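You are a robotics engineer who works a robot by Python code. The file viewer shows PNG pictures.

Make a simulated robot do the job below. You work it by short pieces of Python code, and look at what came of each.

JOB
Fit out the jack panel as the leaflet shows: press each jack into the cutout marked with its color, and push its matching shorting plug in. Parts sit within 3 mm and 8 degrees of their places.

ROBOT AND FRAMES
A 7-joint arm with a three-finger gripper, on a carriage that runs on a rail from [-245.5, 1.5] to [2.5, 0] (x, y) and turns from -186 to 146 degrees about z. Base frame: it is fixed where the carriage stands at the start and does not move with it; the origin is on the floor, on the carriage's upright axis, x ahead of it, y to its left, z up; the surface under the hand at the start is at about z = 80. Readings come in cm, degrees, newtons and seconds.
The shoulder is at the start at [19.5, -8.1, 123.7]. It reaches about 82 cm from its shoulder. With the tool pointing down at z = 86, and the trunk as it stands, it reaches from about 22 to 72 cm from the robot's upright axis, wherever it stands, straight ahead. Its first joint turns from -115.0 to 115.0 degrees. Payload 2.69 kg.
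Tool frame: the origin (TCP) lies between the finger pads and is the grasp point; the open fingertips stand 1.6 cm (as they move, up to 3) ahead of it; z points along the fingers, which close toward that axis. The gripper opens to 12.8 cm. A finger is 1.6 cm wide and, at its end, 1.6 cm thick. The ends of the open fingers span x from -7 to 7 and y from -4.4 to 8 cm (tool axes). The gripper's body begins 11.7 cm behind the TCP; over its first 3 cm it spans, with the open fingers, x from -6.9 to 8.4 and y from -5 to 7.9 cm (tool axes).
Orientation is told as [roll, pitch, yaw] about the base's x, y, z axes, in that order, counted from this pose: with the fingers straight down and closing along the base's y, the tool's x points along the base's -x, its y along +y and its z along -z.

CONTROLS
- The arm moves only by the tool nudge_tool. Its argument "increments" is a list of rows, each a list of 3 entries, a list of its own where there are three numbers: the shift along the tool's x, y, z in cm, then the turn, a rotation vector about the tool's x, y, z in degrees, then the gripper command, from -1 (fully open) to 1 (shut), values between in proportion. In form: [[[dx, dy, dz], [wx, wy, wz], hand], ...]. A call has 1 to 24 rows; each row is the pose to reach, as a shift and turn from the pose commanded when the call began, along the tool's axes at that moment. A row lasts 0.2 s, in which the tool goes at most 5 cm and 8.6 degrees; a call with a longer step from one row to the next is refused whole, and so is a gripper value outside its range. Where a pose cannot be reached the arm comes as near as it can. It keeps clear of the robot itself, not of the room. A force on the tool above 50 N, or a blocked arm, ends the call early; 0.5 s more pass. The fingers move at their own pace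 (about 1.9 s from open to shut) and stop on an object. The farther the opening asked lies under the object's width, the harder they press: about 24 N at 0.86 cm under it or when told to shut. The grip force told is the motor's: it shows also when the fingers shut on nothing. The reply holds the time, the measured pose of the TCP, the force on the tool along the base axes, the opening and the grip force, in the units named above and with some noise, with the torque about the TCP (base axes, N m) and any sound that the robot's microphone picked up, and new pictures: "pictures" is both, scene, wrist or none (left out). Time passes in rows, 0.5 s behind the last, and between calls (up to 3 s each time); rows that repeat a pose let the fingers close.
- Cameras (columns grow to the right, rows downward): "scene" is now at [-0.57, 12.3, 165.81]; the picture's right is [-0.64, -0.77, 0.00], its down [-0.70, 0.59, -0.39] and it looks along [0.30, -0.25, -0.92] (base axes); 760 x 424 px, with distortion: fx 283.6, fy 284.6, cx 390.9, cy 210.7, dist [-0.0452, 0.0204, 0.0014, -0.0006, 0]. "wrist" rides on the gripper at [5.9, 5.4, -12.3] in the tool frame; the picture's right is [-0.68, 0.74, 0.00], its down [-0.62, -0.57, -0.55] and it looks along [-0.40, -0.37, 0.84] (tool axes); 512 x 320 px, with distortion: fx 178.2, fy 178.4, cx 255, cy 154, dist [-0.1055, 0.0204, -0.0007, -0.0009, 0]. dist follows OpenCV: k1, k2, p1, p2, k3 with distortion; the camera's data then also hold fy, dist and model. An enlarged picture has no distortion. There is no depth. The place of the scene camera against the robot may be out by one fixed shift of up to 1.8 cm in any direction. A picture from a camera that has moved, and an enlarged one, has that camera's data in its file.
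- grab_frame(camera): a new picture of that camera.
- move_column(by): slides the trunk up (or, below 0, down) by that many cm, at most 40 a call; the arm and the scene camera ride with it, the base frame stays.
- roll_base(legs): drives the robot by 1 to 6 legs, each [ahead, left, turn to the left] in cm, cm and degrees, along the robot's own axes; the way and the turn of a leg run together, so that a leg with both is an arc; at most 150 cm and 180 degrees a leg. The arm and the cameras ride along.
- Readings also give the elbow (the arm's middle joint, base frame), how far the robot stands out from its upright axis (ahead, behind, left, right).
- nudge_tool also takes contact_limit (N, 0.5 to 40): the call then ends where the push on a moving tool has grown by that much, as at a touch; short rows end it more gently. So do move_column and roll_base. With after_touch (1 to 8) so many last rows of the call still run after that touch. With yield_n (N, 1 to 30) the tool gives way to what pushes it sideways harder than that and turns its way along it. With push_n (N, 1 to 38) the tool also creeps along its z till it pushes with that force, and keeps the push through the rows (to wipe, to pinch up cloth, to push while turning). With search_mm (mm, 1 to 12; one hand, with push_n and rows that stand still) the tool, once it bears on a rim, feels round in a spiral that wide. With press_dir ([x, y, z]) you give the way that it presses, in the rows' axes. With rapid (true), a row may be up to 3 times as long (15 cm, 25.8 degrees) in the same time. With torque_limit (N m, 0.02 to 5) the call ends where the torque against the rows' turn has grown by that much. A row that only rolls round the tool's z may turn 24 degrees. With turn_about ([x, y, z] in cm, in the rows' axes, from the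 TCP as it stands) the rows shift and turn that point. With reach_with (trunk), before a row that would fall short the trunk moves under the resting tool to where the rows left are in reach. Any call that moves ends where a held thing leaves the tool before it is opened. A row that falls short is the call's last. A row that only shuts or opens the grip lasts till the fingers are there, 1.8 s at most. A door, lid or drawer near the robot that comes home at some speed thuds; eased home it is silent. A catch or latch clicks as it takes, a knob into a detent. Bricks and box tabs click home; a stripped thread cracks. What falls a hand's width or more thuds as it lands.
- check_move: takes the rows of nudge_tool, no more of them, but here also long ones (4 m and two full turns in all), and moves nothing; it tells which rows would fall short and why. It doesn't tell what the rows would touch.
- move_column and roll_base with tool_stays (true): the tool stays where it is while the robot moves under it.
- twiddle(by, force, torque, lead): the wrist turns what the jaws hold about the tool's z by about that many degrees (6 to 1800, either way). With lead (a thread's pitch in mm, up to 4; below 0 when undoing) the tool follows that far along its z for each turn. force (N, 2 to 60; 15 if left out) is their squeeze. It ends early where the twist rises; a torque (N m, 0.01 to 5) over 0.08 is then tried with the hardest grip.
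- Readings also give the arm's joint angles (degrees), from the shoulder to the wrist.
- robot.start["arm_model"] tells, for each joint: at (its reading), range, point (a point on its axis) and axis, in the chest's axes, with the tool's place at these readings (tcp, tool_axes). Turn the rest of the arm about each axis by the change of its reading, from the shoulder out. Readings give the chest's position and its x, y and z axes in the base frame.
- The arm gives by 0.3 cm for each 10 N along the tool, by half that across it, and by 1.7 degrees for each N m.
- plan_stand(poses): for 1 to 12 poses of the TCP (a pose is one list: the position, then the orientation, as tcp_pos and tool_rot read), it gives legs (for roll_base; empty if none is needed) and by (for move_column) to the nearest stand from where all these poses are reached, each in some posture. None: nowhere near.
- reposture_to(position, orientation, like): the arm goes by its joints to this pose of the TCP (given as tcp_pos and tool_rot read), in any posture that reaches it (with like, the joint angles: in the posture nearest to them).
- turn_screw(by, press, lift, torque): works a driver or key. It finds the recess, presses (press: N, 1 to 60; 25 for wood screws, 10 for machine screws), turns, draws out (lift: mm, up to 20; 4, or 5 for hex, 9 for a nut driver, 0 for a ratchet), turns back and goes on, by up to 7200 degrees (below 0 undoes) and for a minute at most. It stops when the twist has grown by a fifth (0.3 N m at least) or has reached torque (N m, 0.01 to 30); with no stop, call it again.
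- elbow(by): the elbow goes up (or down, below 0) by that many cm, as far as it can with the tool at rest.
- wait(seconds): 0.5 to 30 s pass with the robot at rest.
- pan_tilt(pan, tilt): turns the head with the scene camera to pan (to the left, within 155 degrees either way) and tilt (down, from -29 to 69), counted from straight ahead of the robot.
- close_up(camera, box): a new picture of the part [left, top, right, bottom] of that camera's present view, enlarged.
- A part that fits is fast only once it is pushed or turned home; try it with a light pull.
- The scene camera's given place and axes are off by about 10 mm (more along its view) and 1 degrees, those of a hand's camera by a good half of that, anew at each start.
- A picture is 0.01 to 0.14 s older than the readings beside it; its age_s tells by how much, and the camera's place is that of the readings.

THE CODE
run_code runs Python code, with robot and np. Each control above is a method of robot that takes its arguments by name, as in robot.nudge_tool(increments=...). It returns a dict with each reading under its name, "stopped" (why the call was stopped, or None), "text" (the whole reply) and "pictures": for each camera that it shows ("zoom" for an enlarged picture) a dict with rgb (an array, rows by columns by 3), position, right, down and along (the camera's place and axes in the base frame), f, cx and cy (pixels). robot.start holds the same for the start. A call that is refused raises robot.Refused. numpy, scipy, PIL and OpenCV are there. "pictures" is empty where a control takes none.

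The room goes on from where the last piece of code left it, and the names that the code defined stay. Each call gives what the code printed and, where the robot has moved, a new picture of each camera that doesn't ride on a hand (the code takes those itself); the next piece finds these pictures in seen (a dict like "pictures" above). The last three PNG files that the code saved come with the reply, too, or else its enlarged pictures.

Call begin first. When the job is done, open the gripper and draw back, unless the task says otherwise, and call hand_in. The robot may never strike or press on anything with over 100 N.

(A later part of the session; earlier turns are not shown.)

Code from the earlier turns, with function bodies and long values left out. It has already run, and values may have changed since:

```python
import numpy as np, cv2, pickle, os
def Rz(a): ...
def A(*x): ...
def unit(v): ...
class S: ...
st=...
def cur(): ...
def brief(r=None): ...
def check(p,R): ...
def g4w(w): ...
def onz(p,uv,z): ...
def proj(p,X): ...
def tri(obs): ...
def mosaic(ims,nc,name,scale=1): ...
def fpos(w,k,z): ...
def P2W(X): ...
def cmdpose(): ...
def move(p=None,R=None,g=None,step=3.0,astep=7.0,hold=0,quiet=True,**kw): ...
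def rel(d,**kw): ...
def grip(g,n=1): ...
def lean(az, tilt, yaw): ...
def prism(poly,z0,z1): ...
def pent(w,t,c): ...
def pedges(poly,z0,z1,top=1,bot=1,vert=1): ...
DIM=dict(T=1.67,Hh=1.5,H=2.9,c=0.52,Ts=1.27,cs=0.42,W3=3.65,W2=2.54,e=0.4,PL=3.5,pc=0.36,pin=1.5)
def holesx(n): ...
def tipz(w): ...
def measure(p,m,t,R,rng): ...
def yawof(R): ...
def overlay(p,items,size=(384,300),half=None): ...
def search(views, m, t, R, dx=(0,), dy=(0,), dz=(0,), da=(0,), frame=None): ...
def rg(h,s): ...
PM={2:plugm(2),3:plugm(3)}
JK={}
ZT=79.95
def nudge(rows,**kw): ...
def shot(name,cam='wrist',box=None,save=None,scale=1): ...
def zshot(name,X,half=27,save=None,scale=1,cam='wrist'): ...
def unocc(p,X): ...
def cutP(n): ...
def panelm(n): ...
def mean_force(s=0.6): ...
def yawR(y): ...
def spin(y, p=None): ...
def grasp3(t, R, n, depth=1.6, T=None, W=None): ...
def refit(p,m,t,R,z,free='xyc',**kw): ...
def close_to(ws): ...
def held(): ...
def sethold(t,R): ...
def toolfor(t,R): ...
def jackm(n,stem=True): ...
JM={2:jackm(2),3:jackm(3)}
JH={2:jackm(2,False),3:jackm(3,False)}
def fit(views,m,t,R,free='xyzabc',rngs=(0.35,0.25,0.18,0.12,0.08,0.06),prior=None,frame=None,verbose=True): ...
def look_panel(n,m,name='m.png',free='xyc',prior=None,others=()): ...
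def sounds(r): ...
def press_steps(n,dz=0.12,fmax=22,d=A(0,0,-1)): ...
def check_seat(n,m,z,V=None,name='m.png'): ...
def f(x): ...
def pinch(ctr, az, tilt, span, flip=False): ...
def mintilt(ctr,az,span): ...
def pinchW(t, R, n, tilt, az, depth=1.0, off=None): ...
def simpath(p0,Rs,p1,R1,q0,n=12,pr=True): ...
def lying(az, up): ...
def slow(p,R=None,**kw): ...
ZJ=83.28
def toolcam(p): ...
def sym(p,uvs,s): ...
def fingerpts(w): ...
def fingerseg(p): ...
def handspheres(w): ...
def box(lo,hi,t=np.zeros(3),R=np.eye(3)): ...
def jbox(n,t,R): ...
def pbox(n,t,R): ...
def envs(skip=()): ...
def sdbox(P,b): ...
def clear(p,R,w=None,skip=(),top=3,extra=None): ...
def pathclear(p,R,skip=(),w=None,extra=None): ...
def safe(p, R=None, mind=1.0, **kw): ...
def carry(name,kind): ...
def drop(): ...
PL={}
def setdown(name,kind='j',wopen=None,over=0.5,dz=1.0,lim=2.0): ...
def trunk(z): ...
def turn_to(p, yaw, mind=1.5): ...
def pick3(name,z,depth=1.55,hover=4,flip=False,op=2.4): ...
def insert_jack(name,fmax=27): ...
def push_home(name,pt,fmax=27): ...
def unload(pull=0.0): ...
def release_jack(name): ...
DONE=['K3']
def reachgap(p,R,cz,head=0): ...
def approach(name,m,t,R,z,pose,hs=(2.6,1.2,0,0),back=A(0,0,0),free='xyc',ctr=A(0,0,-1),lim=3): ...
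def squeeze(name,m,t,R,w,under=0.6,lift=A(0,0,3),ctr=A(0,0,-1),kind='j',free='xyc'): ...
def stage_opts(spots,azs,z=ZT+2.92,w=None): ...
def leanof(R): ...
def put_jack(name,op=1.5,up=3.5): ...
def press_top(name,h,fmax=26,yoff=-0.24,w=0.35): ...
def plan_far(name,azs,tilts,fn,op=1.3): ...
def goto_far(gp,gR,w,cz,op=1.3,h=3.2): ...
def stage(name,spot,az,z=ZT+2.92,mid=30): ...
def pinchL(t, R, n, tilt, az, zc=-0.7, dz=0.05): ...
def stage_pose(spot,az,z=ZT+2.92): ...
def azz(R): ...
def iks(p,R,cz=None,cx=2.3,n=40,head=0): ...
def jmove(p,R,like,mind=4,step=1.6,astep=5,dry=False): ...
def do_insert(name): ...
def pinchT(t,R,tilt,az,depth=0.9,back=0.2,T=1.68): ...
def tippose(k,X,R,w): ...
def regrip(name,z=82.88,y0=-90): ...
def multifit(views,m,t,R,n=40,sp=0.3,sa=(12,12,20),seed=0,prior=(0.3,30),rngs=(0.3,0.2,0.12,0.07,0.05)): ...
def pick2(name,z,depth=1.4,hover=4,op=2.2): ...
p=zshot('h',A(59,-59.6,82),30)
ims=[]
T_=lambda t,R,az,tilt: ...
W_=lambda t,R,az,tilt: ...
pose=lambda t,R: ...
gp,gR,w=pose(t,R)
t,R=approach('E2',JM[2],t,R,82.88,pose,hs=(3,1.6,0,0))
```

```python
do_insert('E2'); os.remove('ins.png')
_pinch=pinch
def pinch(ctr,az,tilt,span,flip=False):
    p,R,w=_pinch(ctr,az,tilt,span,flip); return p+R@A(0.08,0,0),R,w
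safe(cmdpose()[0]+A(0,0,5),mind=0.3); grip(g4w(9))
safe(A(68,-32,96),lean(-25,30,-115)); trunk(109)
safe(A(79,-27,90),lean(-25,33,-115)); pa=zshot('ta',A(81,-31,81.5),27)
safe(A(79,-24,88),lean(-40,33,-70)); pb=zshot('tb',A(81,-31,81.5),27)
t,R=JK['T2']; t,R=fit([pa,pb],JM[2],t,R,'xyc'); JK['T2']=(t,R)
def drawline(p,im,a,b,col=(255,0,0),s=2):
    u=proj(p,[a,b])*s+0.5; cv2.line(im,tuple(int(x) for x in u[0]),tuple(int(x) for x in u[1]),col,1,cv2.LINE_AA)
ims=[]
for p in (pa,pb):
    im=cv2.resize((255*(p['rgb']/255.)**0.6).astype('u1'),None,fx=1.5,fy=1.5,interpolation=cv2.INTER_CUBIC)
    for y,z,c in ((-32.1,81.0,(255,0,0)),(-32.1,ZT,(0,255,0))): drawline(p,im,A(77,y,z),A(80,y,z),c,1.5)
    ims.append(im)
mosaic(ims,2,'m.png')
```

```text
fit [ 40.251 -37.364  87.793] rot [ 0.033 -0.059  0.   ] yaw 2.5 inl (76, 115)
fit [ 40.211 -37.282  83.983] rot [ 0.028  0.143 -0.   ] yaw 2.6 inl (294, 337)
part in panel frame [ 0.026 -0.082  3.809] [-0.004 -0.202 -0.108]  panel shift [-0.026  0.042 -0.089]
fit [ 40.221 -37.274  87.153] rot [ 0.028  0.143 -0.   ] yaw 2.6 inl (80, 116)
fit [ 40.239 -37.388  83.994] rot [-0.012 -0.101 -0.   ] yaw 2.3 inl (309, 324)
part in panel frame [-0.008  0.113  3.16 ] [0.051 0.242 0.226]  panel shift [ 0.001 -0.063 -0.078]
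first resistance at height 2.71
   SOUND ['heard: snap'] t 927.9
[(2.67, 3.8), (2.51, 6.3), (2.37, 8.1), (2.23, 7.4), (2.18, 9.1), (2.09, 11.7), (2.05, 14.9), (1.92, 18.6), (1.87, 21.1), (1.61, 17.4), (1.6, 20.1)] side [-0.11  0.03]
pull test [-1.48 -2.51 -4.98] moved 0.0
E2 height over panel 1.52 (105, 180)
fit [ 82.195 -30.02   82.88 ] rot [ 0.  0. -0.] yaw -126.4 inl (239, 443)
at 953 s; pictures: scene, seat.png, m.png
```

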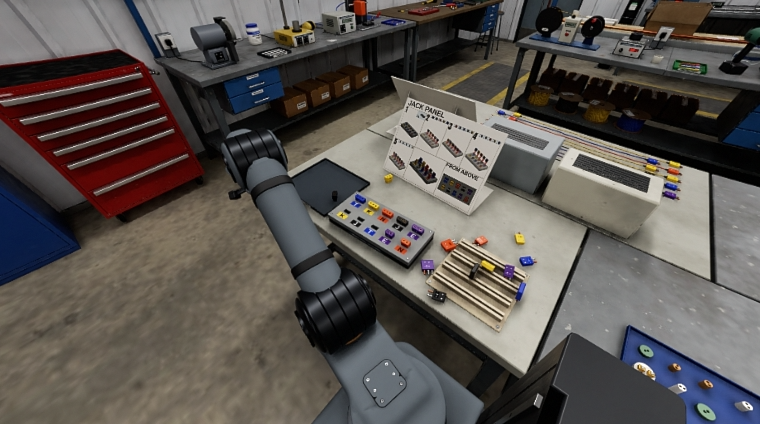

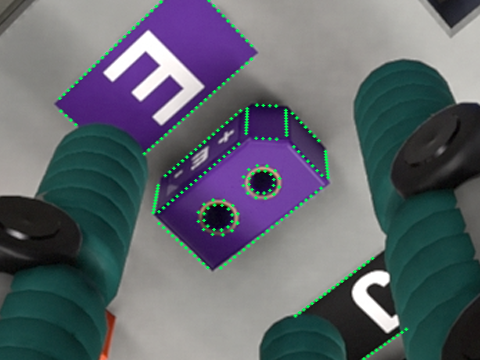

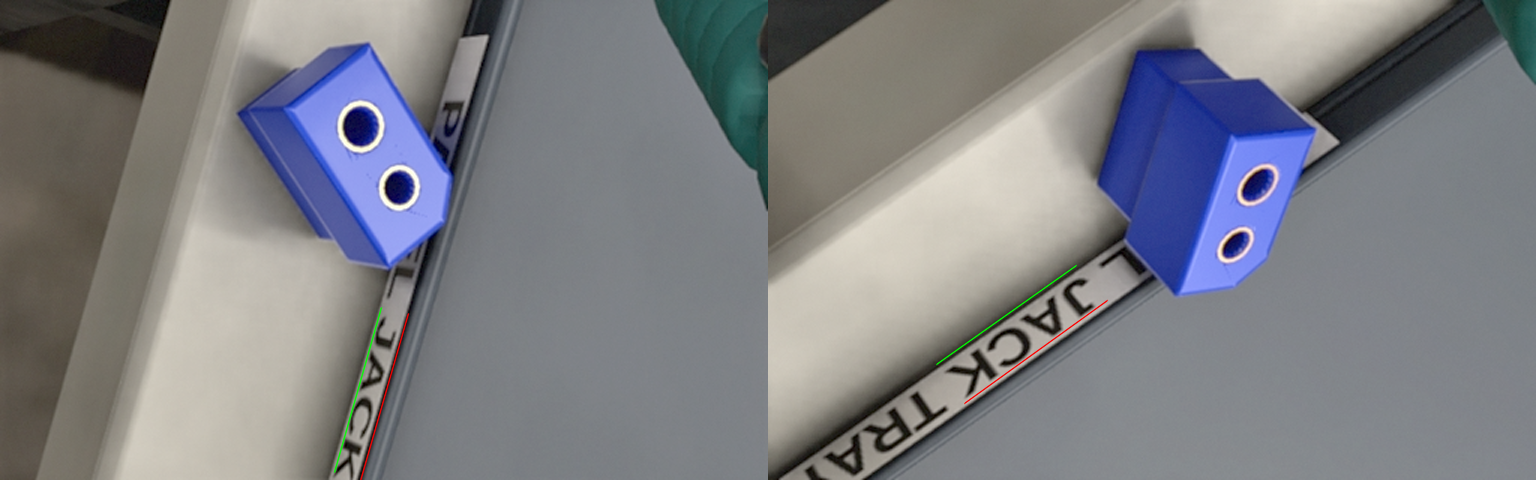

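```python
pose=lambda t,R: pinchW(t,R,2,32,-46,depth=0.6,off=0.05)
gp,gR,w=pose(t,R); w+=0.03; print(clear(gp,gR,w+0.9,top=4),reachgap(gp,gR,109))
for k in (1,2): print(R.T@(gp+gR@fpos(w,k,tipz(w))-t))
drop(); safe(cmdpose()[0]+A(-1,-2,4)); grip(g4w(w+1.0)); safe(gp+A(0,0,6),gR); safe(gp+A(0,0,3),gR,mind=0.5)
t,R=approach('T2',JM[2],t,R,82.88,pose,hs=(2.6,1.5,0.9)); brief()
```

```text
[(-0.05, 'rimF', 'Ctip'), (0.2, 'jT2', 'Ctip'), (1.05, 'tray', 'Ctip'), (1.39, 'table', 'Ctip')] (np.float64(1.6909696288930078), np.float64(108.57459888370687))
[-2.323  0.436 -0.605]
[ 2.18  -0.323 -0.605]
fit [ 82.117 -29.891  82.88 ] rot [ 0.  0. -0.] yaw -127.4 inl (108, 118)
fit [ 82.041 -29.937  82.88 ] rot [0. 0. 0.] yaw -127.3 inl (130, 142)
fit [ 82.054 -30.006  82.88 ] rot [ 0.  0. -0.] yaw -127.3 inl (138, 152)
t 962.3 p [82.18, -29.74, 85.79] rot [31.9, 0.0, -136.0] F [0.2, 0.6, 0.4] T [-0.02, -0.03, 0.03] w 4.61 gf 0.1 q [8.8, 10.5, 70.1, 43.6, -34.0, 45.8, 118.6] STOP: None
   >> joints allow a turn about the tool's z of: [70.0, -290.0]
at 962 s; pictures: scene, m.png
```

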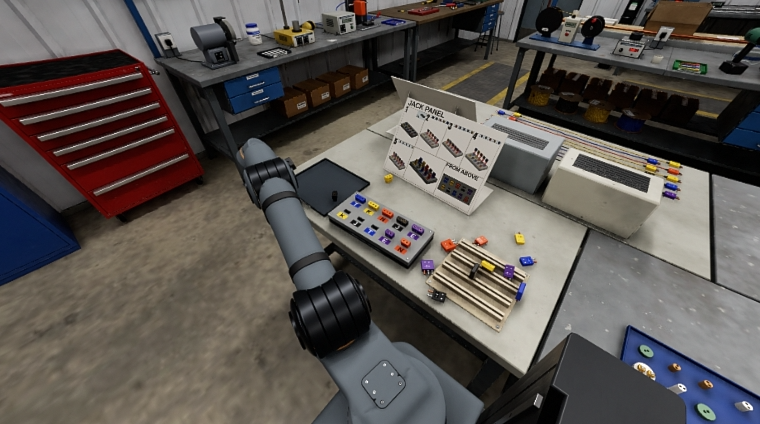

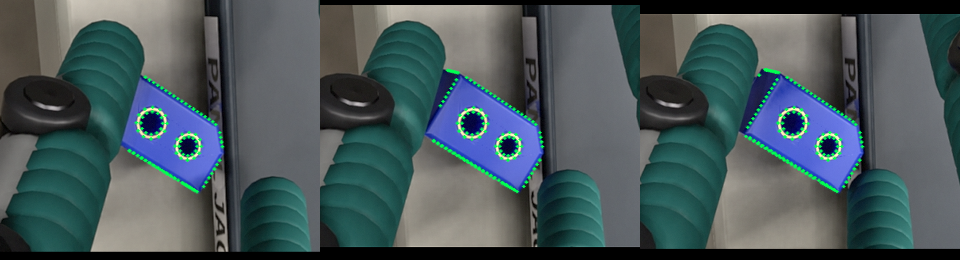

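```python
t,R=approach('T2',JM[2],t,R,82.88,pose,hs=(0.45,0.15),lim=1.8)
if st.r['stopped']: rel([0,0,0.08],step=0.2)
else:
    grip(g4w(w+0.5)); r=move(pose(t,R)[0],step=0.08,contact_limit=1.8); print(r['stopped'])
t2,R2=squeeze('T2',JM[2],t,R,w,lift=A(0,0,1.2))
```

```text
fit [ 82.082 -29.911  82.88 ] rot [ 0.  0. -0.] yaw -127.3 inl (133, 150)
fit [ 82.092 -29.966  82.88 ] rot [ 0.  0. -0.] yaw -127.4 inl (149, 167)
stopped in row 3: the force on the tool changed by as much as was asked; the commanded pose now lies on the row's line, as far along as the tool got
grip 3.59 expected 3.67 14.7 [0.03, 0.1, -0.12]
fit [ 82.108 -29.969  82.88 ] rot [0. 0. 0.] yaw -128.0 inl (102, 121)
fit [ 82.108 -29.954  84.082] rot [-1.225 -0.334  0.007] yaw -128.1 inl (105, 121)
turned in hand by [-1.224 -0.335 -0.1  ] shift [-0.     0.015  0.002] w 3.59 14.2
at 972 s; pictures: scene, m.png, g.png
```

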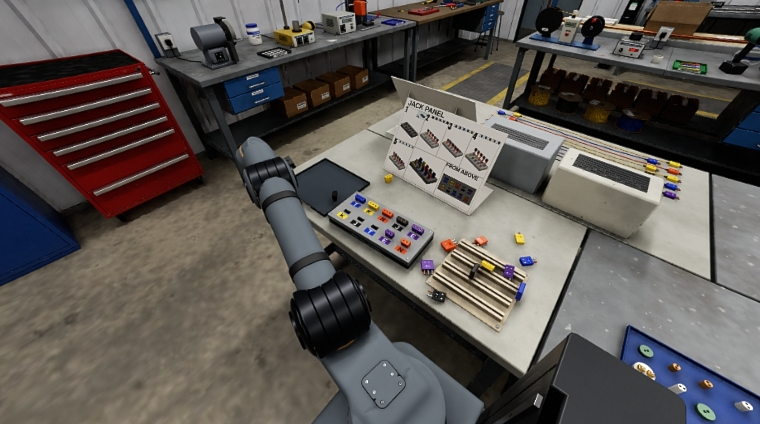

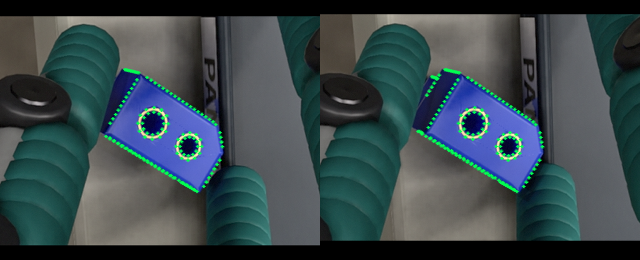

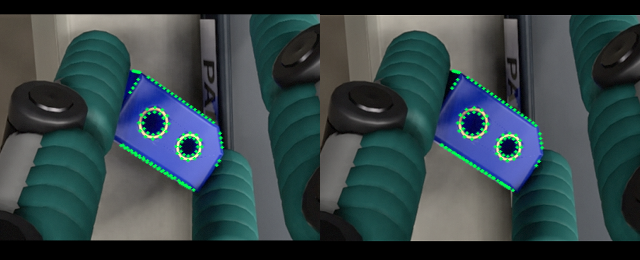

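```python
rel([0,0,2],step=0.5); safe(cmdpose()[0]+A(-4,-6,4),mind=0.5)
def stage_near(name,az=-20,spot=(42,-54.5)):
    sp,sR=stage_pose(spot,az); safe(A(*cmdpose()[0][:2],max(cmdpose()[0][2],95)),mind=0.3); safe(A(sp[0],sp[1]+2,95),sR); safe(sp+A(0,0,3),sR); safe(sp+A(0,0,1),sR,mind=0.4); put_jack(name,op=1.8)
    safe(cmdpose()[0]+A(0,0,5)); trunk(113); safe(A(spot[0],spot[1]+1.5,95),yawR(az-90)); pick2(name,82.88); os.remove('put.png')
stage_near('T2'); do_insert('T2'); os.remove('ins.png')
```

```text
touch [ 41.994 -54.495  82.87 ] [0.2, 0.4, 0.5]
fit [ 41.976 -54.501  82.87 ] rot [0. 0. 0.] yaw -103.0 inl (169, 194)
fit [ 42.024 -54.388  82.88 ] rot [0. 0. 0.] yaw -103.1 inl (178, 226)
fit [ 42.027 -54.356  82.88 ] rot [ 0.  0. -0.] yaw -102.9 inl (182, 229)
fit [ 41.992 -54.375  82.88 ] rot [0. 0. 0.] yaw -102.4 inl (180, 230)
fit [ 41.963 -54.418  82.88 ] rot [ 0.  0. -0.] yaw -102.3 inl (176, 230)
grip 2.0 expected 2.19 21.4 [0.06, 0.03, -0.27]
fit [ 41.958 -54.453  85.38 ] rot [ 0. -0. -0.] yaw -102.4 inl (90, 114)
in hand [-0.078 -0.911  1.543] [  0.     -0.    -89.984]
fit [ 46.237 -36.999  87.822] rot [ 0.004 -0.09   0.   ] yaw 2.5 inl (97, 119)
fit [ 46.214 -37.194  83.986] rot [-0.016 -0.071 -0.   ] yaw 2.5 inl (307, 332)
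part in panel frame [0.036 0.192 3.837] [ 0.019 -0.02   0.003]  panel shift [-0.017 -0.129 -0.086]
fit [ 46.21  -37.195  87.156] rot [-0.016 -0.071 -0.   ] yaw 2.5 inl (92, 119)
fit [ 46.2   -37.121  84.009] rot [-0.02  -0.041 -0.   ] yaw 2.5 inl (300, 331)
part in panel frame [ 0.009 -0.076  3.146] [ 0.003 -0.03   0.016]  panel shift [-0.031 -0.055 -0.062]
first resistance at height 2.72
   SOUND ['heard: snap'] t 1054.5
[(2.62, 2.7), (2.45, 4.5), (2.41, 6.3), (2.13, 5.0), (2.04, 8.0), (1.99, 11.2), (2.0, 13.8), (1.96, 16.7), (1.75, 20.4), (1.39, 14.6), (1.39, 19.4)] side [-0.14  0.27]
pull test [-0.56  0.11 -5.26] moved 0.0
T2 height over panel 1.48 (135, 180)
at 1063 s; pictures: scene, pick.png, seat.png
```

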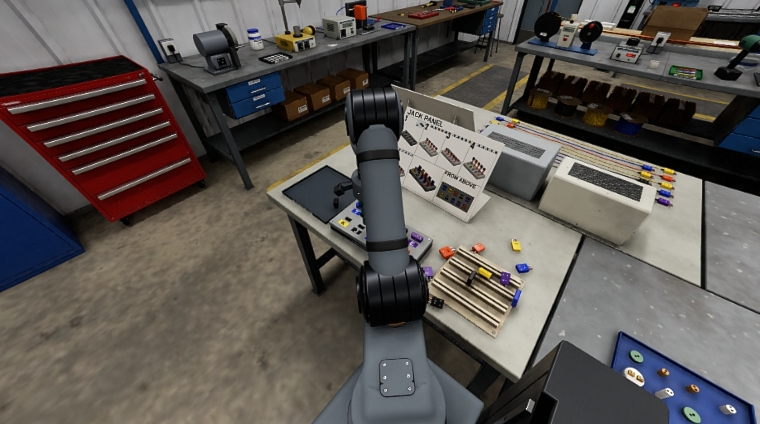

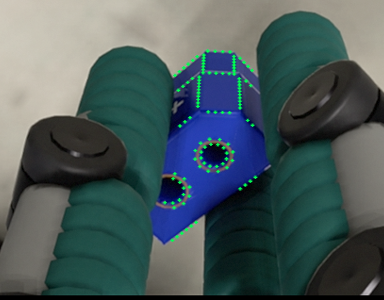

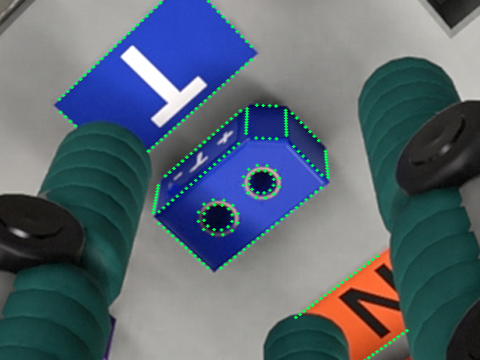

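```python
safe(cmdpose()[0]+A(0,0,5),mind=0.3)
t,R=JK['J2']; pose=lambda t,R: pinchT(t,R,20,yawof(R),depth=0.8,back=0)
gp,gR,w=pose(t,R); drop(); grip(g4w(w+1.8)); print(clear(gp,gR,w+1.8),check(gp,gR))
safe(gp+A(-2,1,9),gR); safe(gp+A(0,0,3.2),gR,mind=0.5)
t,R=approach('J2',JM[2],t,R,ZJ,pose,hs=(3,1.6,0,0))
if not st.r['stopped']:
    t2,R2=squeeze('J2',JM[2],t,R,w); os.remove('m.png')
    stage_near('J2',az=-40)
```

```text
[(0.7, 'jJ2', 'Ctip'), (0.95, 'rimL', 'Ctip'), (1.12, 'tray', 'Btip')] every row is in reach
fit [ 69.2  -40.67  83.28] rot [0. 0. 0.] yaw -48.1 inl (107, 157)
fit [ 69.178 -40.766  83.28 ] rot [ 0.  0. -0.] yaw -48.3 inl (124, 176)
fit [ 69.129 -40.774  83.28 ] rot [0. 0. 0.] yaw -47.8 inl (105, 204)
fit [ 69.097 -40.791  83.28 ] rot [ 0.  0. -0.] yaw -47.8 inl (101, 199)
grip 2.11 expected 2.19 11.7 [-0.01, -0.01, -0.17]
fit [ 69.114 -40.775  83.28 ] rot [0. 0. 0.] yaw -51.7 inl (58, 108)
fit [ 69.108 -40.775  86.276] rot [ 0.144 -0.799  0.002] yaw -51.3 inl (65, 110)
turned in hand by [ 0.141 -0.799  0.367] shift [-0.006  0.001 -0.004] w 2.11 11.9
touch [ 42.014 -54.481  82.943] [0.4, 0.4, 1.4]
fit [ 42.07  -54.429  82.943] rot [0. 0. 0.] yaw -40.8 inl (133, 184)
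fit [ 42.015 -54.447  82.88 ] rot [ 0.  0. -0.] yaw -39.6 inl (156, 226)
fit [ 41.992 -54.463  82.88 ] rot [ 0.  0. -0.] yaw -39.5 inl (160, 229)
fit [ 41.987 -54.483  82.88 ] rot [0. 0. 0.] yaw -40.4 inl (161, 229)
fit [ 41.991 -54.5    82.88 ] rot [0. 0. 0.] yaw -40.1 inl (162, 230)
grip 2.04 expected 2.19 22.5 [0.11, -0.11, -0.15]
fit [ 42.042 -54.536  85.38 ] rot [ 0. -0.  0.] yaw -40.2 inl (72, 116)
in hand [-0.074 -0.885  1.543] [ -0.      0.    -89.984]
at 1127 s; pictures: scene, g.png, pick.png
```

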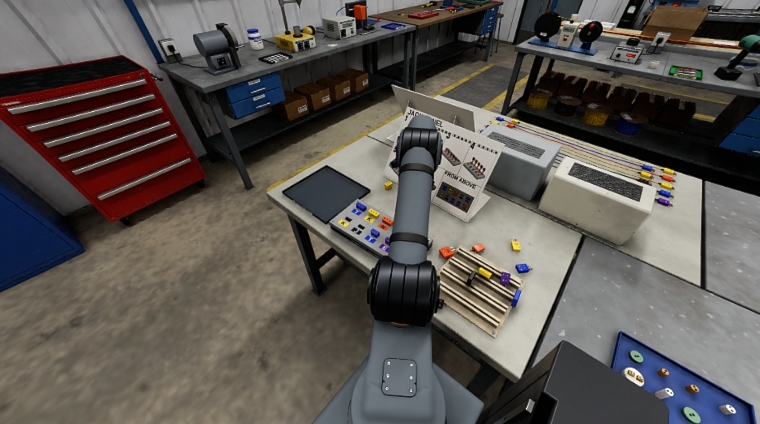

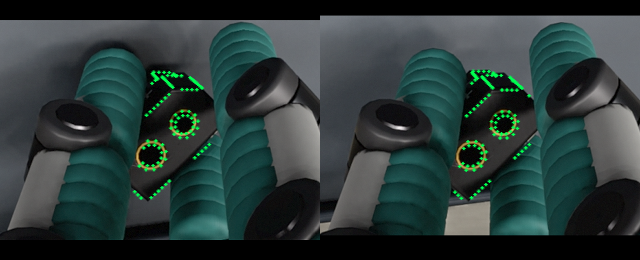

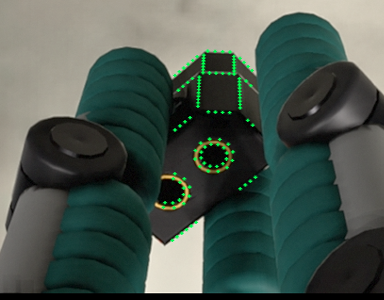

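```python
do_insert('J2'); os.remove('ins.png')
if 'J2' in DONE:
    safe(cmdpose()[0]+A(0,0,5),mind=0.3)
    t,R=JK['K2']; pose=lambda t,R: pinchW(t,R,2,39,-19,depth=0.85,off=0.35)
    gp,gR,w=pose(t,R); drop(); grip(g4w(w+1.4)); print(clear(gp,gR,w+1.4,top=4))
    safe(A(54,-52,101),lean(-20,30,-110)); trunk(107); print(check(gp,gR))
    safe(gp+A(-1,3,8),gR); safe(gp+A(0,0,3.2),gR,mind=0.5)
    t,R=approach('K2',JM[2],t,R,82.88,pose,hs=(3,1.6))
```

```text
fit [ 52.189 -36.79   87.776] rot [-0.  0.  0.] yaw 2.5 inl (83, 115)
fit [ 52.218 -36.742  84.052] rot [ 0.05 -0.05  0.  ] yaw 2.5 inl (308, 336)
part in panel frame [-0.028 -0.043  3.724] [-0.048  0.053  0.025]  panel shift [-0.008  0.063 -0.02 ]
fit [ 52.208 -36.744  87.222] rot [ 0.05 -0.05  0.  ] yaw 2.5 inl (78, 115)
fit [ 52.166 -36.659  84.036] rot [ 0.059 -0.068  0.   ] yaw 2.5 inl (301, 333)
part in panel frame [ 0.042 -0.083  3.186] [-0.009  0.018  0.022]  panel shift [-0.06   0.146 -0.036]
first resistance at height 2.76
on the rim?
NOT IN
at 1150 s; pictures: scene, 1367_zoom.png, 1369_zoom.png, 1370_zoom.png
```

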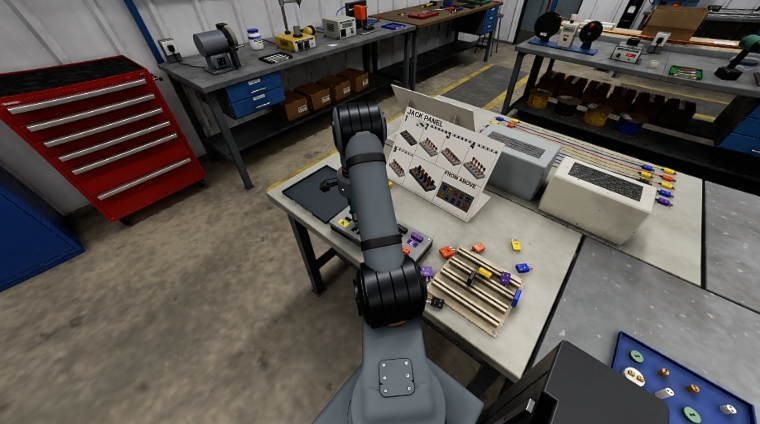

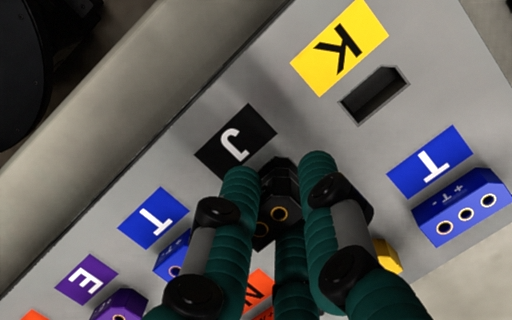

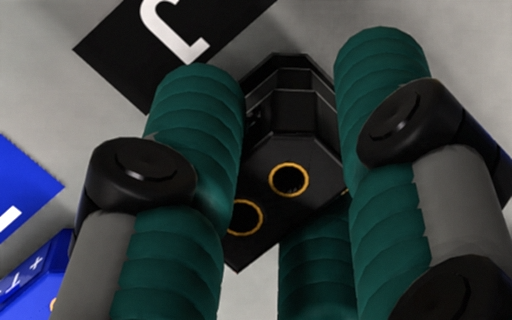

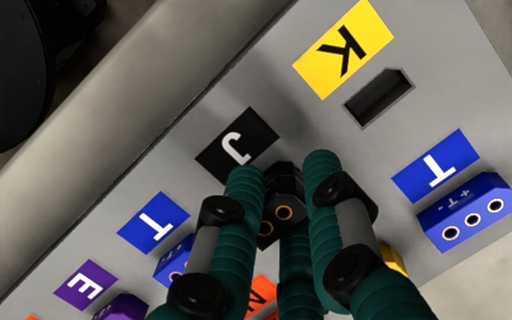

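```python
z0=st.r['tcp_pos'][2]; press_steps(5,dz=0.15,fmax=8.5)
if z0-st.r['tcp_pos'][2]>0.22:
    s_=push_home('J2',P2W(cutP('J2'))); release_jack('J2')
    if not s_: press_top('J2',1.5); rel([0,0,2],step=0.6); check_seat('J2',JH[2],1.5,name='seat.png')
else: zshot('j',cur()[0]-A(0,0,2.6),27,save='z1.png')
```

```text
cmd z 88.19 meas [53.09, -36.63, 88.31] F [-0.03 -0.14  4.01] T [0.03, 0.01, -0.02] [] 
cmd z 88.04 meas [53.04, -36.68, 88.29] F [-0.81 -0.62  5.74] T [-0.01, 0.06, 0.01] [] 
cmd z 87.89 meas [53.08, -36.73, 88.06] F [-0.65 -2.07  3.95] T [-0.05, 0.12, -0.04] [] 
cmd z 87.74 meas [53.21, -36.74, 87.98] F [-0.95 -1.63  6.42] T [-0.07, 0.11, 0.03] [] 
cmd z 87.59 meas [53.01, -36.77, 87.74] F [-0.6  -1.64  5.3 ] T [-0.05, 0.1, 0.02] [] 
   SOUND ['heard: snap'] t 1163.3
[(2.1, 6.2), (2.05, 9.4), (1.84, 12.1), (1.79, 14.3), (1.87, 16.8), (1.71, 20.5), (1.45, 16.3), (1.44, 19.8)] side [-1.62 -0.8 ]
pull test [-2.09 -1.76 -5.31] moved -0.01
J2 height over panel 1.45 (122, 180)
at 1173 s; pictures: scene, seat.png
```

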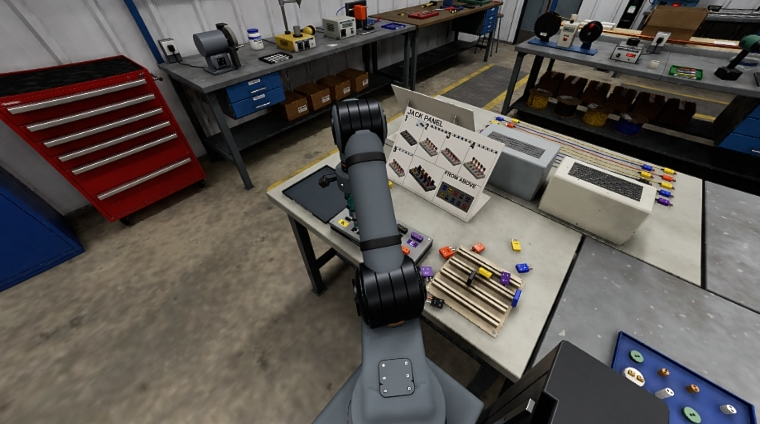

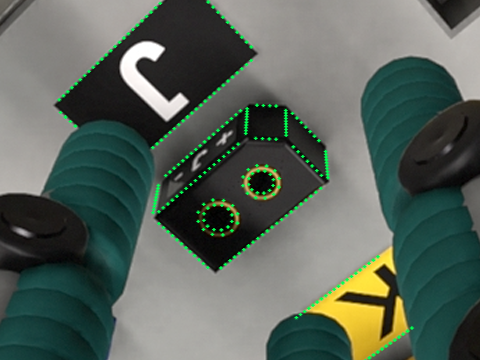

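```python
safe(cmdpose()[0]+A(0,0,5),mind=0.3)
t,R=JK['K2']; t=onz(st.shots['h'],[[0,0]],83)*0+A(t[0],t[1],82.95); pose=lambda t,R: pinchW(t,R,2,39,-19,depth=0.85,off=0.35)
gp,gR,w=pose(t,R); drop(); grip(g4w(w+1.4)); print(clear(gp,gR,w+1.4,top=4))
safe(A(54,-52,101),lean(-20,30,-110)); trunk(107); print(check(gp,gR))
safe(gp+A(-1,3,8),gR); safe(gp+A(0,0,3.2),gR,mind=0.5)
t,R=approach('K2',JM[2],t,R,82.95,pose,hs=(3,1.6,0,0))
if not st.r['stopped']:
    t2,R2=squeeze('K2',JM[2],t,R,w); os.remove('m.png')
```

```text
[(0.49, 'jK2', 'Ctip'), (1.15, 'table', 'Btip'), (1.66, 'leaflet', 'Ctip'), (3.7, 'rimL', 'Btip')]
every row is in reach
fit [ 60.72  -61.752  82.95 ] rot [0. 0. 0.] yaw 73.9 inl (109, 132)
fit [ 60.705 -61.783  82.95 ] rot [0. 0. 0.] yaw 73.8 inl (154, 171)
fit [ 60.708 -61.706  82.95 ] rot [0. 0. 0.] yaw 74.0 inl (185, 208)
fit [ 60.783 -61.747  82.95 ] rot [0. 0. 0.] yaw 74.1 inl (188, 215)
grip 3.54 expected 3.64 12.0 [-0.09, 0.0, 0.13]
fit [ 60.787 -61.678  82.95 ] rot [0. 0. 0.] yaw 74.4 inl (112, 136)
fit [ 60.8   -61.683  85.94 ] rot [0.557 0.266 0.002] yaw 75.4 inl (107, 135)
turned in hand by [0.559 0.261 1.004] shift [ 0.013 -0.005 -0.01 ] w 3.54 12.2
at 1198 s; pictures: scene, g.png
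```

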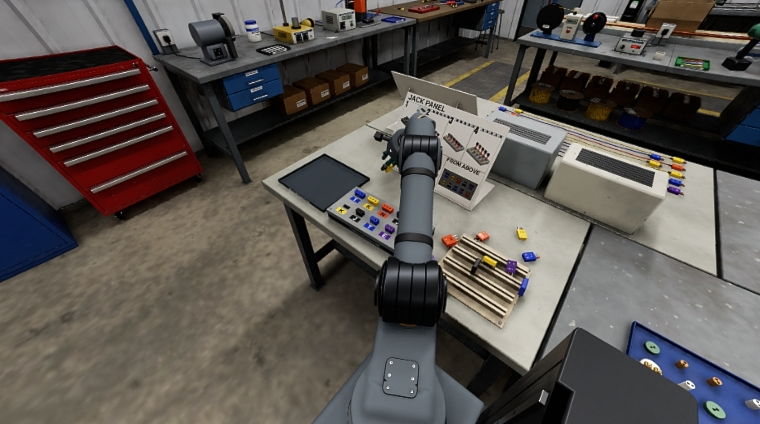

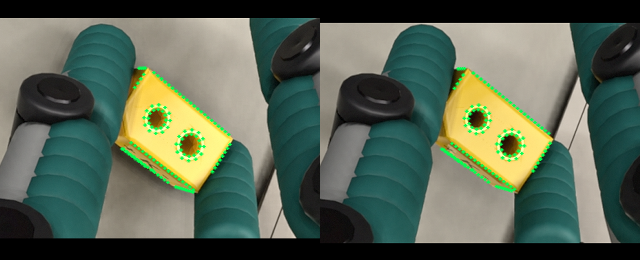

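```python
safe(cmdpose()[0]+A(-1,4,3),mind=0.5)
def stage_near(name,az=-20,spot=(42,-54.5)):
    sp,sR=stage_pose(spot,az); safe(A(*cmdpose()[0][:2],max(cmdpose()[0][2],95)),mind=0.3); safe(A(sp[0],sp[1]+2,95),sR); safe(sp+A(0,0,3),sR); safe(sp+A(0,0,1),sR,mind=0.4); put_jack(name,op=1.8)
    safe(cmdpose()[0]+A(0,0,5)); trunk(113); safe(A(spot[0],spot[1]+1.5,95),yawR(az-90)); pick2(name,82.98); os.remove('put.png')
stage_near('K2',az=-15); do_insert('K2'); os.remove('ins.png'); print(DONE)
```

```text
touch [ 41.979 -54.449  83.046] [-0.1, -0.7, 0.6]
fit [ 41.996 -54.464  83.046] rot [ 0.  0. -0.] yaw 77.8 inl (188, 222)
fit [ 42.13  -54.484  82.98 ] rot [ 0.  0. -0.] yaw 77.5 inl (165, 226)
fit [ 42.264 -54.514  82.98 ] rot [ 0.  0. -0.] yaw 78.1 inl (164, 229)
fit [ 42.259 -54.487  82.98 ] rot [ 0.  0. -0.] yaw 78.1 inl (178, 230)
fit [ 42.268 -54.456  82.98 ] rot [ 0.  0. -0.] yaw 77.9 inl (181, 230)
grip 2.0 expected 2.19 23.3 [-0.09, -0.02, -0.15]
fit [ 42.259 -54.479  85.48 ] rot [-0. -0. -0.] yaw 77.9 inl (88, 113)
in hand [-0.076 -0.971  1.543] [ -0.     -0.    -89.974]
fit [ 58.212 -36.509  87.82 ] rot [ 0.031 -0.029  0.   ] yaw 2.6 inl (90, 114)
fit [ 58.203 -36.462  84.079] rot [-0.062 -0.05  -0.   ] yaw 2.4 inl (151, 181)
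part in panel frame [ 0.01  -0.052  3.741] [0.094 0.017 0.151]  panel shift [-0.017  0.085  0.007]
fit [ 58.2   -36.457  87.249] rot [-0.062 -0.05  -0.   ] yaw 2.4 inl (86, 113)
fit [ 58.186 -36.395  84.088] rot [-0.085 -0.053 -0.   ] yaw 2.3 inl (149, 182)
part in panel frame [ 0.014 -0.067  3.161] [0.023 0.003 0.121]  panel shift [-0.034  0.151  0.016]
first resistance at height 2.63
   SOUND ['heard: snap'] t 1271.3
[(2.62, 3.4), (2.59, 6.3), (2.29, 5.5), (2.25, 7.3), (2.09, 5.7), (2.04, 9.5), (1.82, 12.0), (1.78, 13.9), (1.87, 17.5), (1.83, 19.5), (1.49, 15.0), (1.48, 18.2), (1.48, 22.1)] side [-1.88 -0.31]
pull test [ 0.05 -3.6  -2.99] moved 0.0
K2 height over panel 1.49 (128, 180)
['K3', 'T3', 'J3', 'E3', 'N3', 'N2', 'E2', 'T2', 'J2', 'K2']
at 1283 s; pictures: scene, pick.png, seat.png
```

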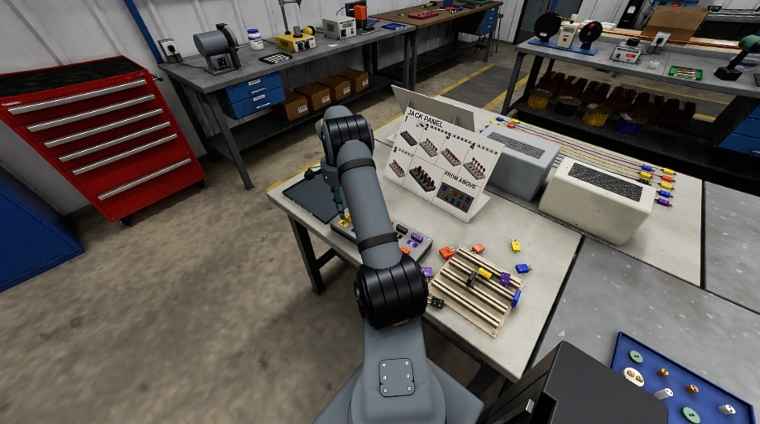

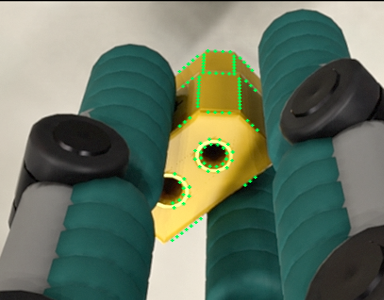

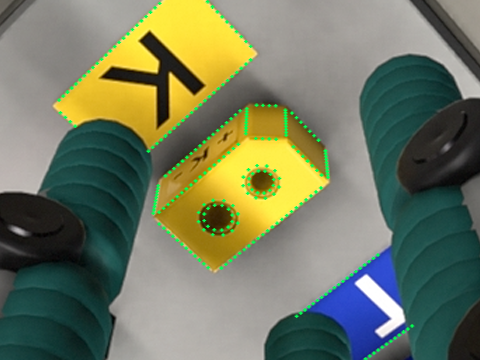

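```python
def plugR(zdir,xdir):
    z=unit(zdir); x=unit(np.array(xdir,float)-z*(np.array(xdir,float)@z)); return np.array([x,np.cross(z,x),z]).T
def V(n,pre): return [st.shots[a+'_'+n] for a in pre]
def pfit(n,views,c,R,**kw):
    m=PM[int(n[1])]; t=np.array(c)-R@A(0,0,1.75)
    t,R=multifit(views,m,t,R,**kw); print(n,'t',t,'z',R[:,2],'x',R[:,0],'y',R[:,1]); return t,R
# rough centres by triangulating the top faces
def tr(n,uv): return tri([(st.shots[a+'_'+n],np.array(u,float)) for a,u in zip(('pa','pb','pc'),uv)])
print('J3',tr('J3',[(312,40),(645-512,135),(1246-1024,289)]),tr('J3',[(302,219),(796-512,125),(1232-1024,160)]))
print('T3',tr('T3',[(248,1056-960),(697-512,1140-960),(1250-1024,1229-960)]),tr('T3',[(292,1211-960),(817-512,1123-960),(1252-1024,1092-960)]))
print('K3',tr('K3',[(257,475-320),(743-512,494-320),(1283-1024,514-320)]),tr('K3',[(303,477-320),(743-512,442-320),(1237-1024,512-320)]),tr('K3',[(280,534-320),(809-512,450-320),(1260-1024,425-320)]))
print('E2',tr('E2',[(310,814-640),(760-512,766-640),(1223-1024,823-640)]),tr('E2',[(268,825-640),(768-512,809-640),(1270-1024,814-640)]),tr('E2',[(264,736-640),(693-512,800-640),(1262-1024,887-640)]))
```

```text
J3 (array([ 13.238, -40.598,  85.827]), [array([-1. , -2.1]), array([0.9, 2.4]), array([-2.8, -0.9])]) (array([ 13.357, -44.149,  86.082]), [array([-2.7, -0.3]), array([ 0.3, -0.9]), array([-2. ,  0.2])])
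T3 (array([  0.521, -43.01 ,  85.539]), [array([-0. , -0.9]), array([-0.6,  2.4]), array([-2. , -1.7])]) (array([  1.102, -46.51 ,  85.679]), [array([ 2.8, -1.3]), array([ 3.5, -1.5]), array([4. , 3.4])])
K3 (array([ 10.577, -47.263,  84.043]), [array([-1.5, -2.8]), array([3. , 0.9]), array([-2.5,  0.5])]) (array([ 11.778, -47.262,  84.014]), [array([-1.3, -2.8]), array([3.1, 1. ]), array([-2.4,  0.5])]) (array([ 11.301, -49.161,  82.391]), [array([-1.2, -3.3]), array([3.1, 2.2]), array([-3.5, -0.1])])
E2 (array([  6.549, -49.694,  83.936]), [array([-1.5, -1.8]), array([2. , 0.4]), array([-2. ,  0.3])]) (array([  5.406, -49.96 ,  84.164]), [array([-2.1, -2.6]), array([2.7, 1.1]), array([-3.2,  0.2])]) (array([  5.14 , -48.037,  82.378]), [array([-1. , -2.5]), array([1.9, 2. ]), array([-2.8, -0.6])])
at 1283 s; pictures: none, as the robot has not moved
```

```python
PL['J3']=(A(13.3,-42.4,82.4),Rz(-88)); PL['T3']=(A(0.8,-44.8,82.1),Rz(-80))
PL['K3']=(A(11.2,-48.7,82.0),plugR([0,0.77,0.64],[1,0,0])); PL['E2']=(A(5.2,-48.5,82.0),plugR([0.2,-0.72,0.65],[-1,-0.2,0]))
safe(cmdpose()[0]+A(0,0,8),mind=0.3); grip(-1); trunk(118)
turn_to(A(30,-42,100),-90)
cen=lambda n:PL[n][0]+PL[n][1]@A(0,0,1.3)
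def survey(tag,ns,half=27):
    move(hold=1)
    for n in ns: zshot(tag+'_'+n,cen(n),half)
N4=['J3','K3','E2','T3']
turn_to(A(12,-45,94),-135); survey('qa',N4)
turn_to(A(7,-47,94),-225); survey('qb',N4)
turn_to(A(7,-44,94),-45); survey('qc',N4)
turn_to(A(2,-46,94),45); survey('qd',N4); brief()
ims=[]
for n in N4:
    views=V(n,('qa','qb','qc','qd')); m=PM[int(n[1])]
    t,R=pfit(n,views,cen(n)+PL[n][1]@A(0,0,0.45),PL[n][1],n=10,sp=0.15,sa=(5,5,5)); PL[n]=(t,R); ims+=[overlay(p,[(m,t,R)],size=(320,260),half=3.6) for p in views]
mosaic(ims,4,'m.png')
```

```text
t 1313.3 p [2.1, -45.95, 94.11] rot [0.4, -0.1, 45.0] F [-0.4, -0.1, 0.2] T [-0.01, -0.02, 0.0] w 12.77 gf 0.0 q [101.4, -5.6, 29.6, 123.4, -8.3, 31.7, -148.6] STOP: None
   >> mean force: [0.17, -0.34, 0.06]
   >> joints allow a turn about the tool's z of: [340.0, -20.0]
Traceback (most recent call last):
  File "code104", line 18, in <module>
    t,R=pfit(n,views,cen(n)+PL[n][1]@A(0,0,0.45),PL[n][1],n=10,sp=0.15,sa=(5,5,5)); PL[n]=(t,R); ims+=[overlay(p,[(m,t,R)],size=(320,260),half=3.6) for p in views]
        ~~~~^^^^^^^^^^^^^^^^^^^^^^^^^^^^^^^^^^^^^^^^^^^^^^^^^^^^^^^^^^^^^^^^^^^^^^
TypeError: pfit() got multiple values for argument 'n'
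at 1313 s; pictures: scene, 1540_zoom.png, 1541_zoom.png, 1542_zoom.png
```

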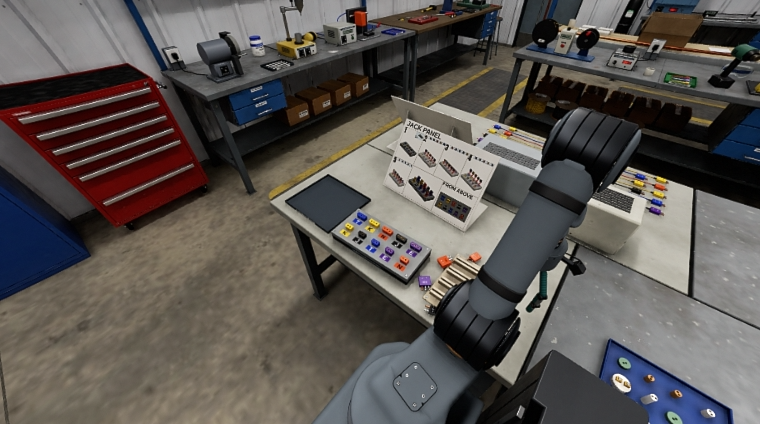

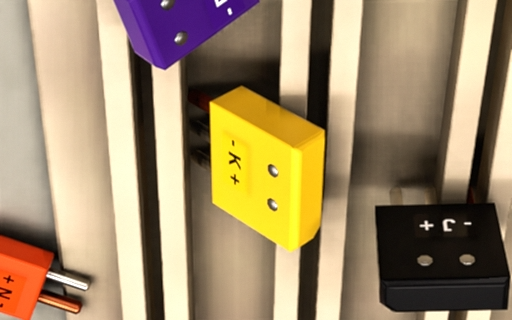

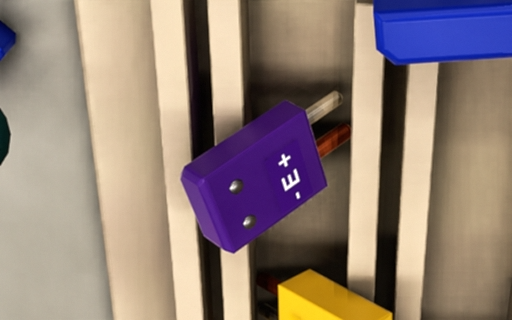

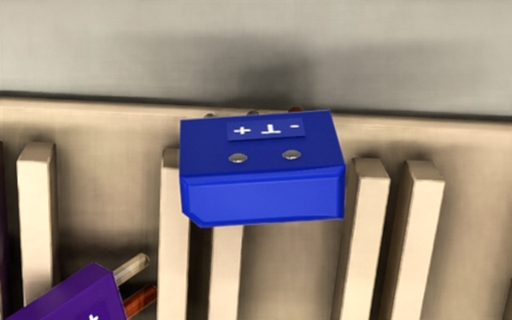

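```python
def pfit(nm,views,c,R,**kw):
    m=PM[int(nm[1])]; t=np.array(c)-R@A(0,0,1.75)
    t,R=multifit(views,m,t,R,**kw); print(nm,'t',t,'z',R[:,2],'x',R[:,0],'y',R[:,1]); return t,R
ims=[]
for n in N4:
    views=V(n,('qa','qb','qc','qd')); m=PM[int(n[1])]
    t,R=pfit(n,views,cen(n)+PL[n][1]@A(0,0,0.45),PL[n][1],n=8,sp=0.15,sa=(5,5,5)); PL[n]=(t,R); ims+=[overlay(p,[(m,t,R)],size=(320,260),half=3.6) for p in views]
mosaic(ims,4,'m.png')
```

```text
0.6 (462, 771) [ 13.411 -42.328  82.419] [-0.431  0.38   1.12 ]
0.59 (458, 771) [ 13.411 -42.328  82.418] [-0.447  0.386  1.139]
0.59 (457, 771) [ 13.412 -42.327  82.416] [-0.428  0.374  1.139]
J3 t [ 13.411 -42.328  82.419] z [0.007 0.008 1.   ] x [ 0.054 -0.998  0.007] y [ 0.998  0.054 -0.007]
0.54 (444, 821) [ 11.331 -48.724  81.878] [ 0.873 -0.139  0.393]
0.54 (440, 821) [ 11.332 -48.723  81.884] [ 0.844 -0.167  0.363]
0.53 (438, 821) [ 11.332 -48.725  81.873] [ 0.881 -0.165  0.435]
K3 t [ 11.331 -48.724  81.878] z [-0.007  0.759  0.651] x [1.    0.007 0.002] y [-0.003  0.651 -0.759]
0.6 (406, 674) [  5.147 -48.438  81.915] [-1.754  8.588  0.164]
0.6 (404, 674) [  5.148 -48.437  81.919] [-1.775  8.612  0.16 ]
0.59 (401, 674) [  5.148 -48.437  81.919] [-1.776  8.618  0.155]
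E2 t [  5.147 -48.438  81.915] z [ 0.301 -0.706  0.64 ] x [-0.953 -0.236  0.188] y [ 0.018 -0.667 -0.745]
0.63 (469, 744) [  0.45  -44.754  82.231] [-0.486  5.839 -3.567]
0.63 (468, 744) [  0.451 -44.754  82.232] [-0.479  5.813 -3.56 ]
0.63 (467, 744) [  0.451 -44.754  82.231] [-0.478  5.81  -3.558]
T3 t [  0.45  -44.754  82.231] z [0.102 0.005 0.995] x [ 0.112 -0.994 -0.006] y [ 0.989  0.112 -0.102]
at 1313 s; pictures: m.png
```

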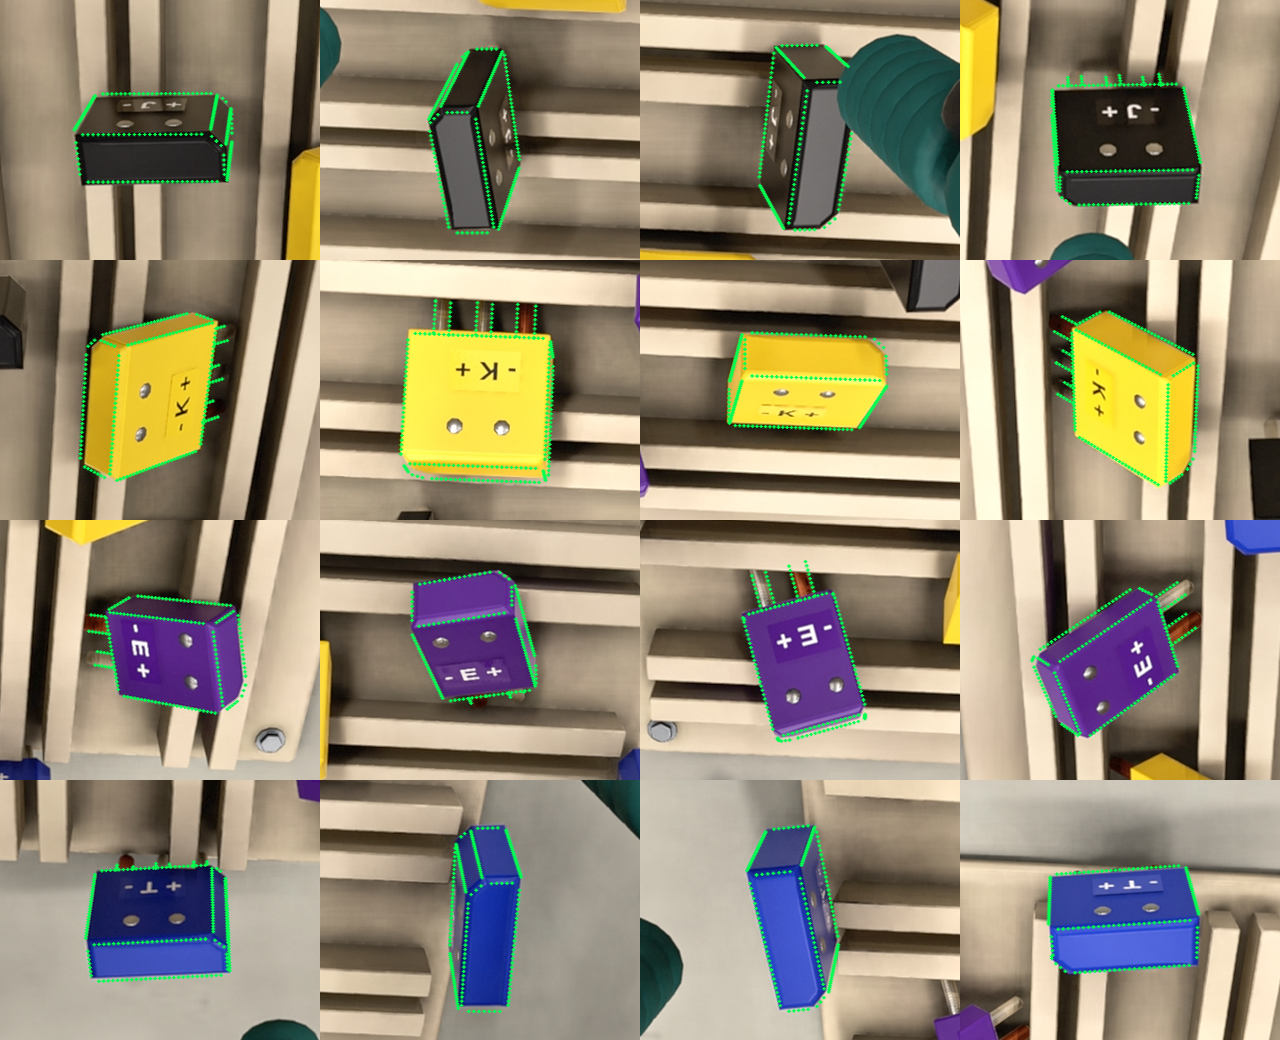

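```python
def plugm(n,pins=True,**o):
    d=dict(DIM,**o); W=d['W%d'%n]+d['dW']; T=d['Tp']; b=d['bev']; s=pent(W,T,d['pc'])
    E=pedges(s,0,d['PL']-b,top=0.6)+pedges(pent(W-2*b,T-2*b,d['pc']-0.6*b),0,d['PL'],top=0.6,bot=0,vert=0)
    P=[(x,0.238 if i==0 else 0.198) for i,x in enumerate(holesx(n))] if pins else []
    return dict(E=np.vstack(E),S=[prism(s,0,d['PL']-b),prism(pent(W-2*b,T-2*b,d['pc']-0.6*b),0,d['PL'])],pins=P,n=n,ctr=A(0,0,1.5),rad=3.3)
DIM.update(dW=0,Tp=1.27,bev=0.1,PL=3.5,pc=0.36)
def score(**o):
    tot=0;N=0
    for n in N4:
        m=plugm(int(n[1]),**o)
        for p in V(n,('qa','qb','qc','qd')):
            fit([p],m,*PL[n],'xyz',rngs=(0.1,0.06),prior=(0.05,1),verbose=False); tot+=st.fitq[0]; N+=st.fitq[1]
    return round(tot/N,3)
for k,vals in dict(PL=(3.3,3.35,3.4,3.45,3.5),dW=(-0.12,-0.08,-0.04,0),Tp=(1.19,1.23,1.27,1.31),bev=(0.08,0.12,0.16),pc=(0.26,0.32,0.38,0.44)).items():
    sc=[score(**{k:v}) for v in vals]; print(k,list(zip(vals,sc))); DIM[k]=vals[int(np.argmax(sc))]
PM={2:plugm(2),3:plugm(3)}
for n in N4:
    PL[n]=fit(V(n,('qa','qb','qc','qd')),PM[int(n[1])],*PL[n],rngs=(0.12,0.08,0.06))
```

```text
PL [(3.3, 0.628), (3.35, 0.676), (3.4, 0.621), (3.45, 0.62), (3.5, 0.586)]
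dW [(-0.12, 0.549), (-0.08, 0.588), (-0.04, 0.659), (0, 0.676)]
Tp [(1.19, 0.611), (1.23, 0.634), (1.27, 0.676), (1.31, 0.629)]
bev [(0.08, 0.655), (0.12, 0.661), (0.16, 0.655)]
pc [(0.26, 0.625), (0.32, 0.625), (0.38, 0.669), (0.44, 0.647)]
fit [ 13.394 -42.332  82.604] rot [-0.697  0.965 -0.006] yaw -86.6 inl (581, 989)
fit [ 11.331 -48.727  81.854] rot [-49.518  -0.647  -0.073] yaw 0.6 inl (567, 1025)
fit [  5.149 -48.44   81.937] rot [45.235 21.682 -4.761] yaw -166.3 inl (459, 779)
fit [  0.47  -44.757  82.282] rot [-0.344  5.468  0.013] yaw -83.6 inl (516, 975)
at 1313 s; pictures: none, as the robot has not moved
```

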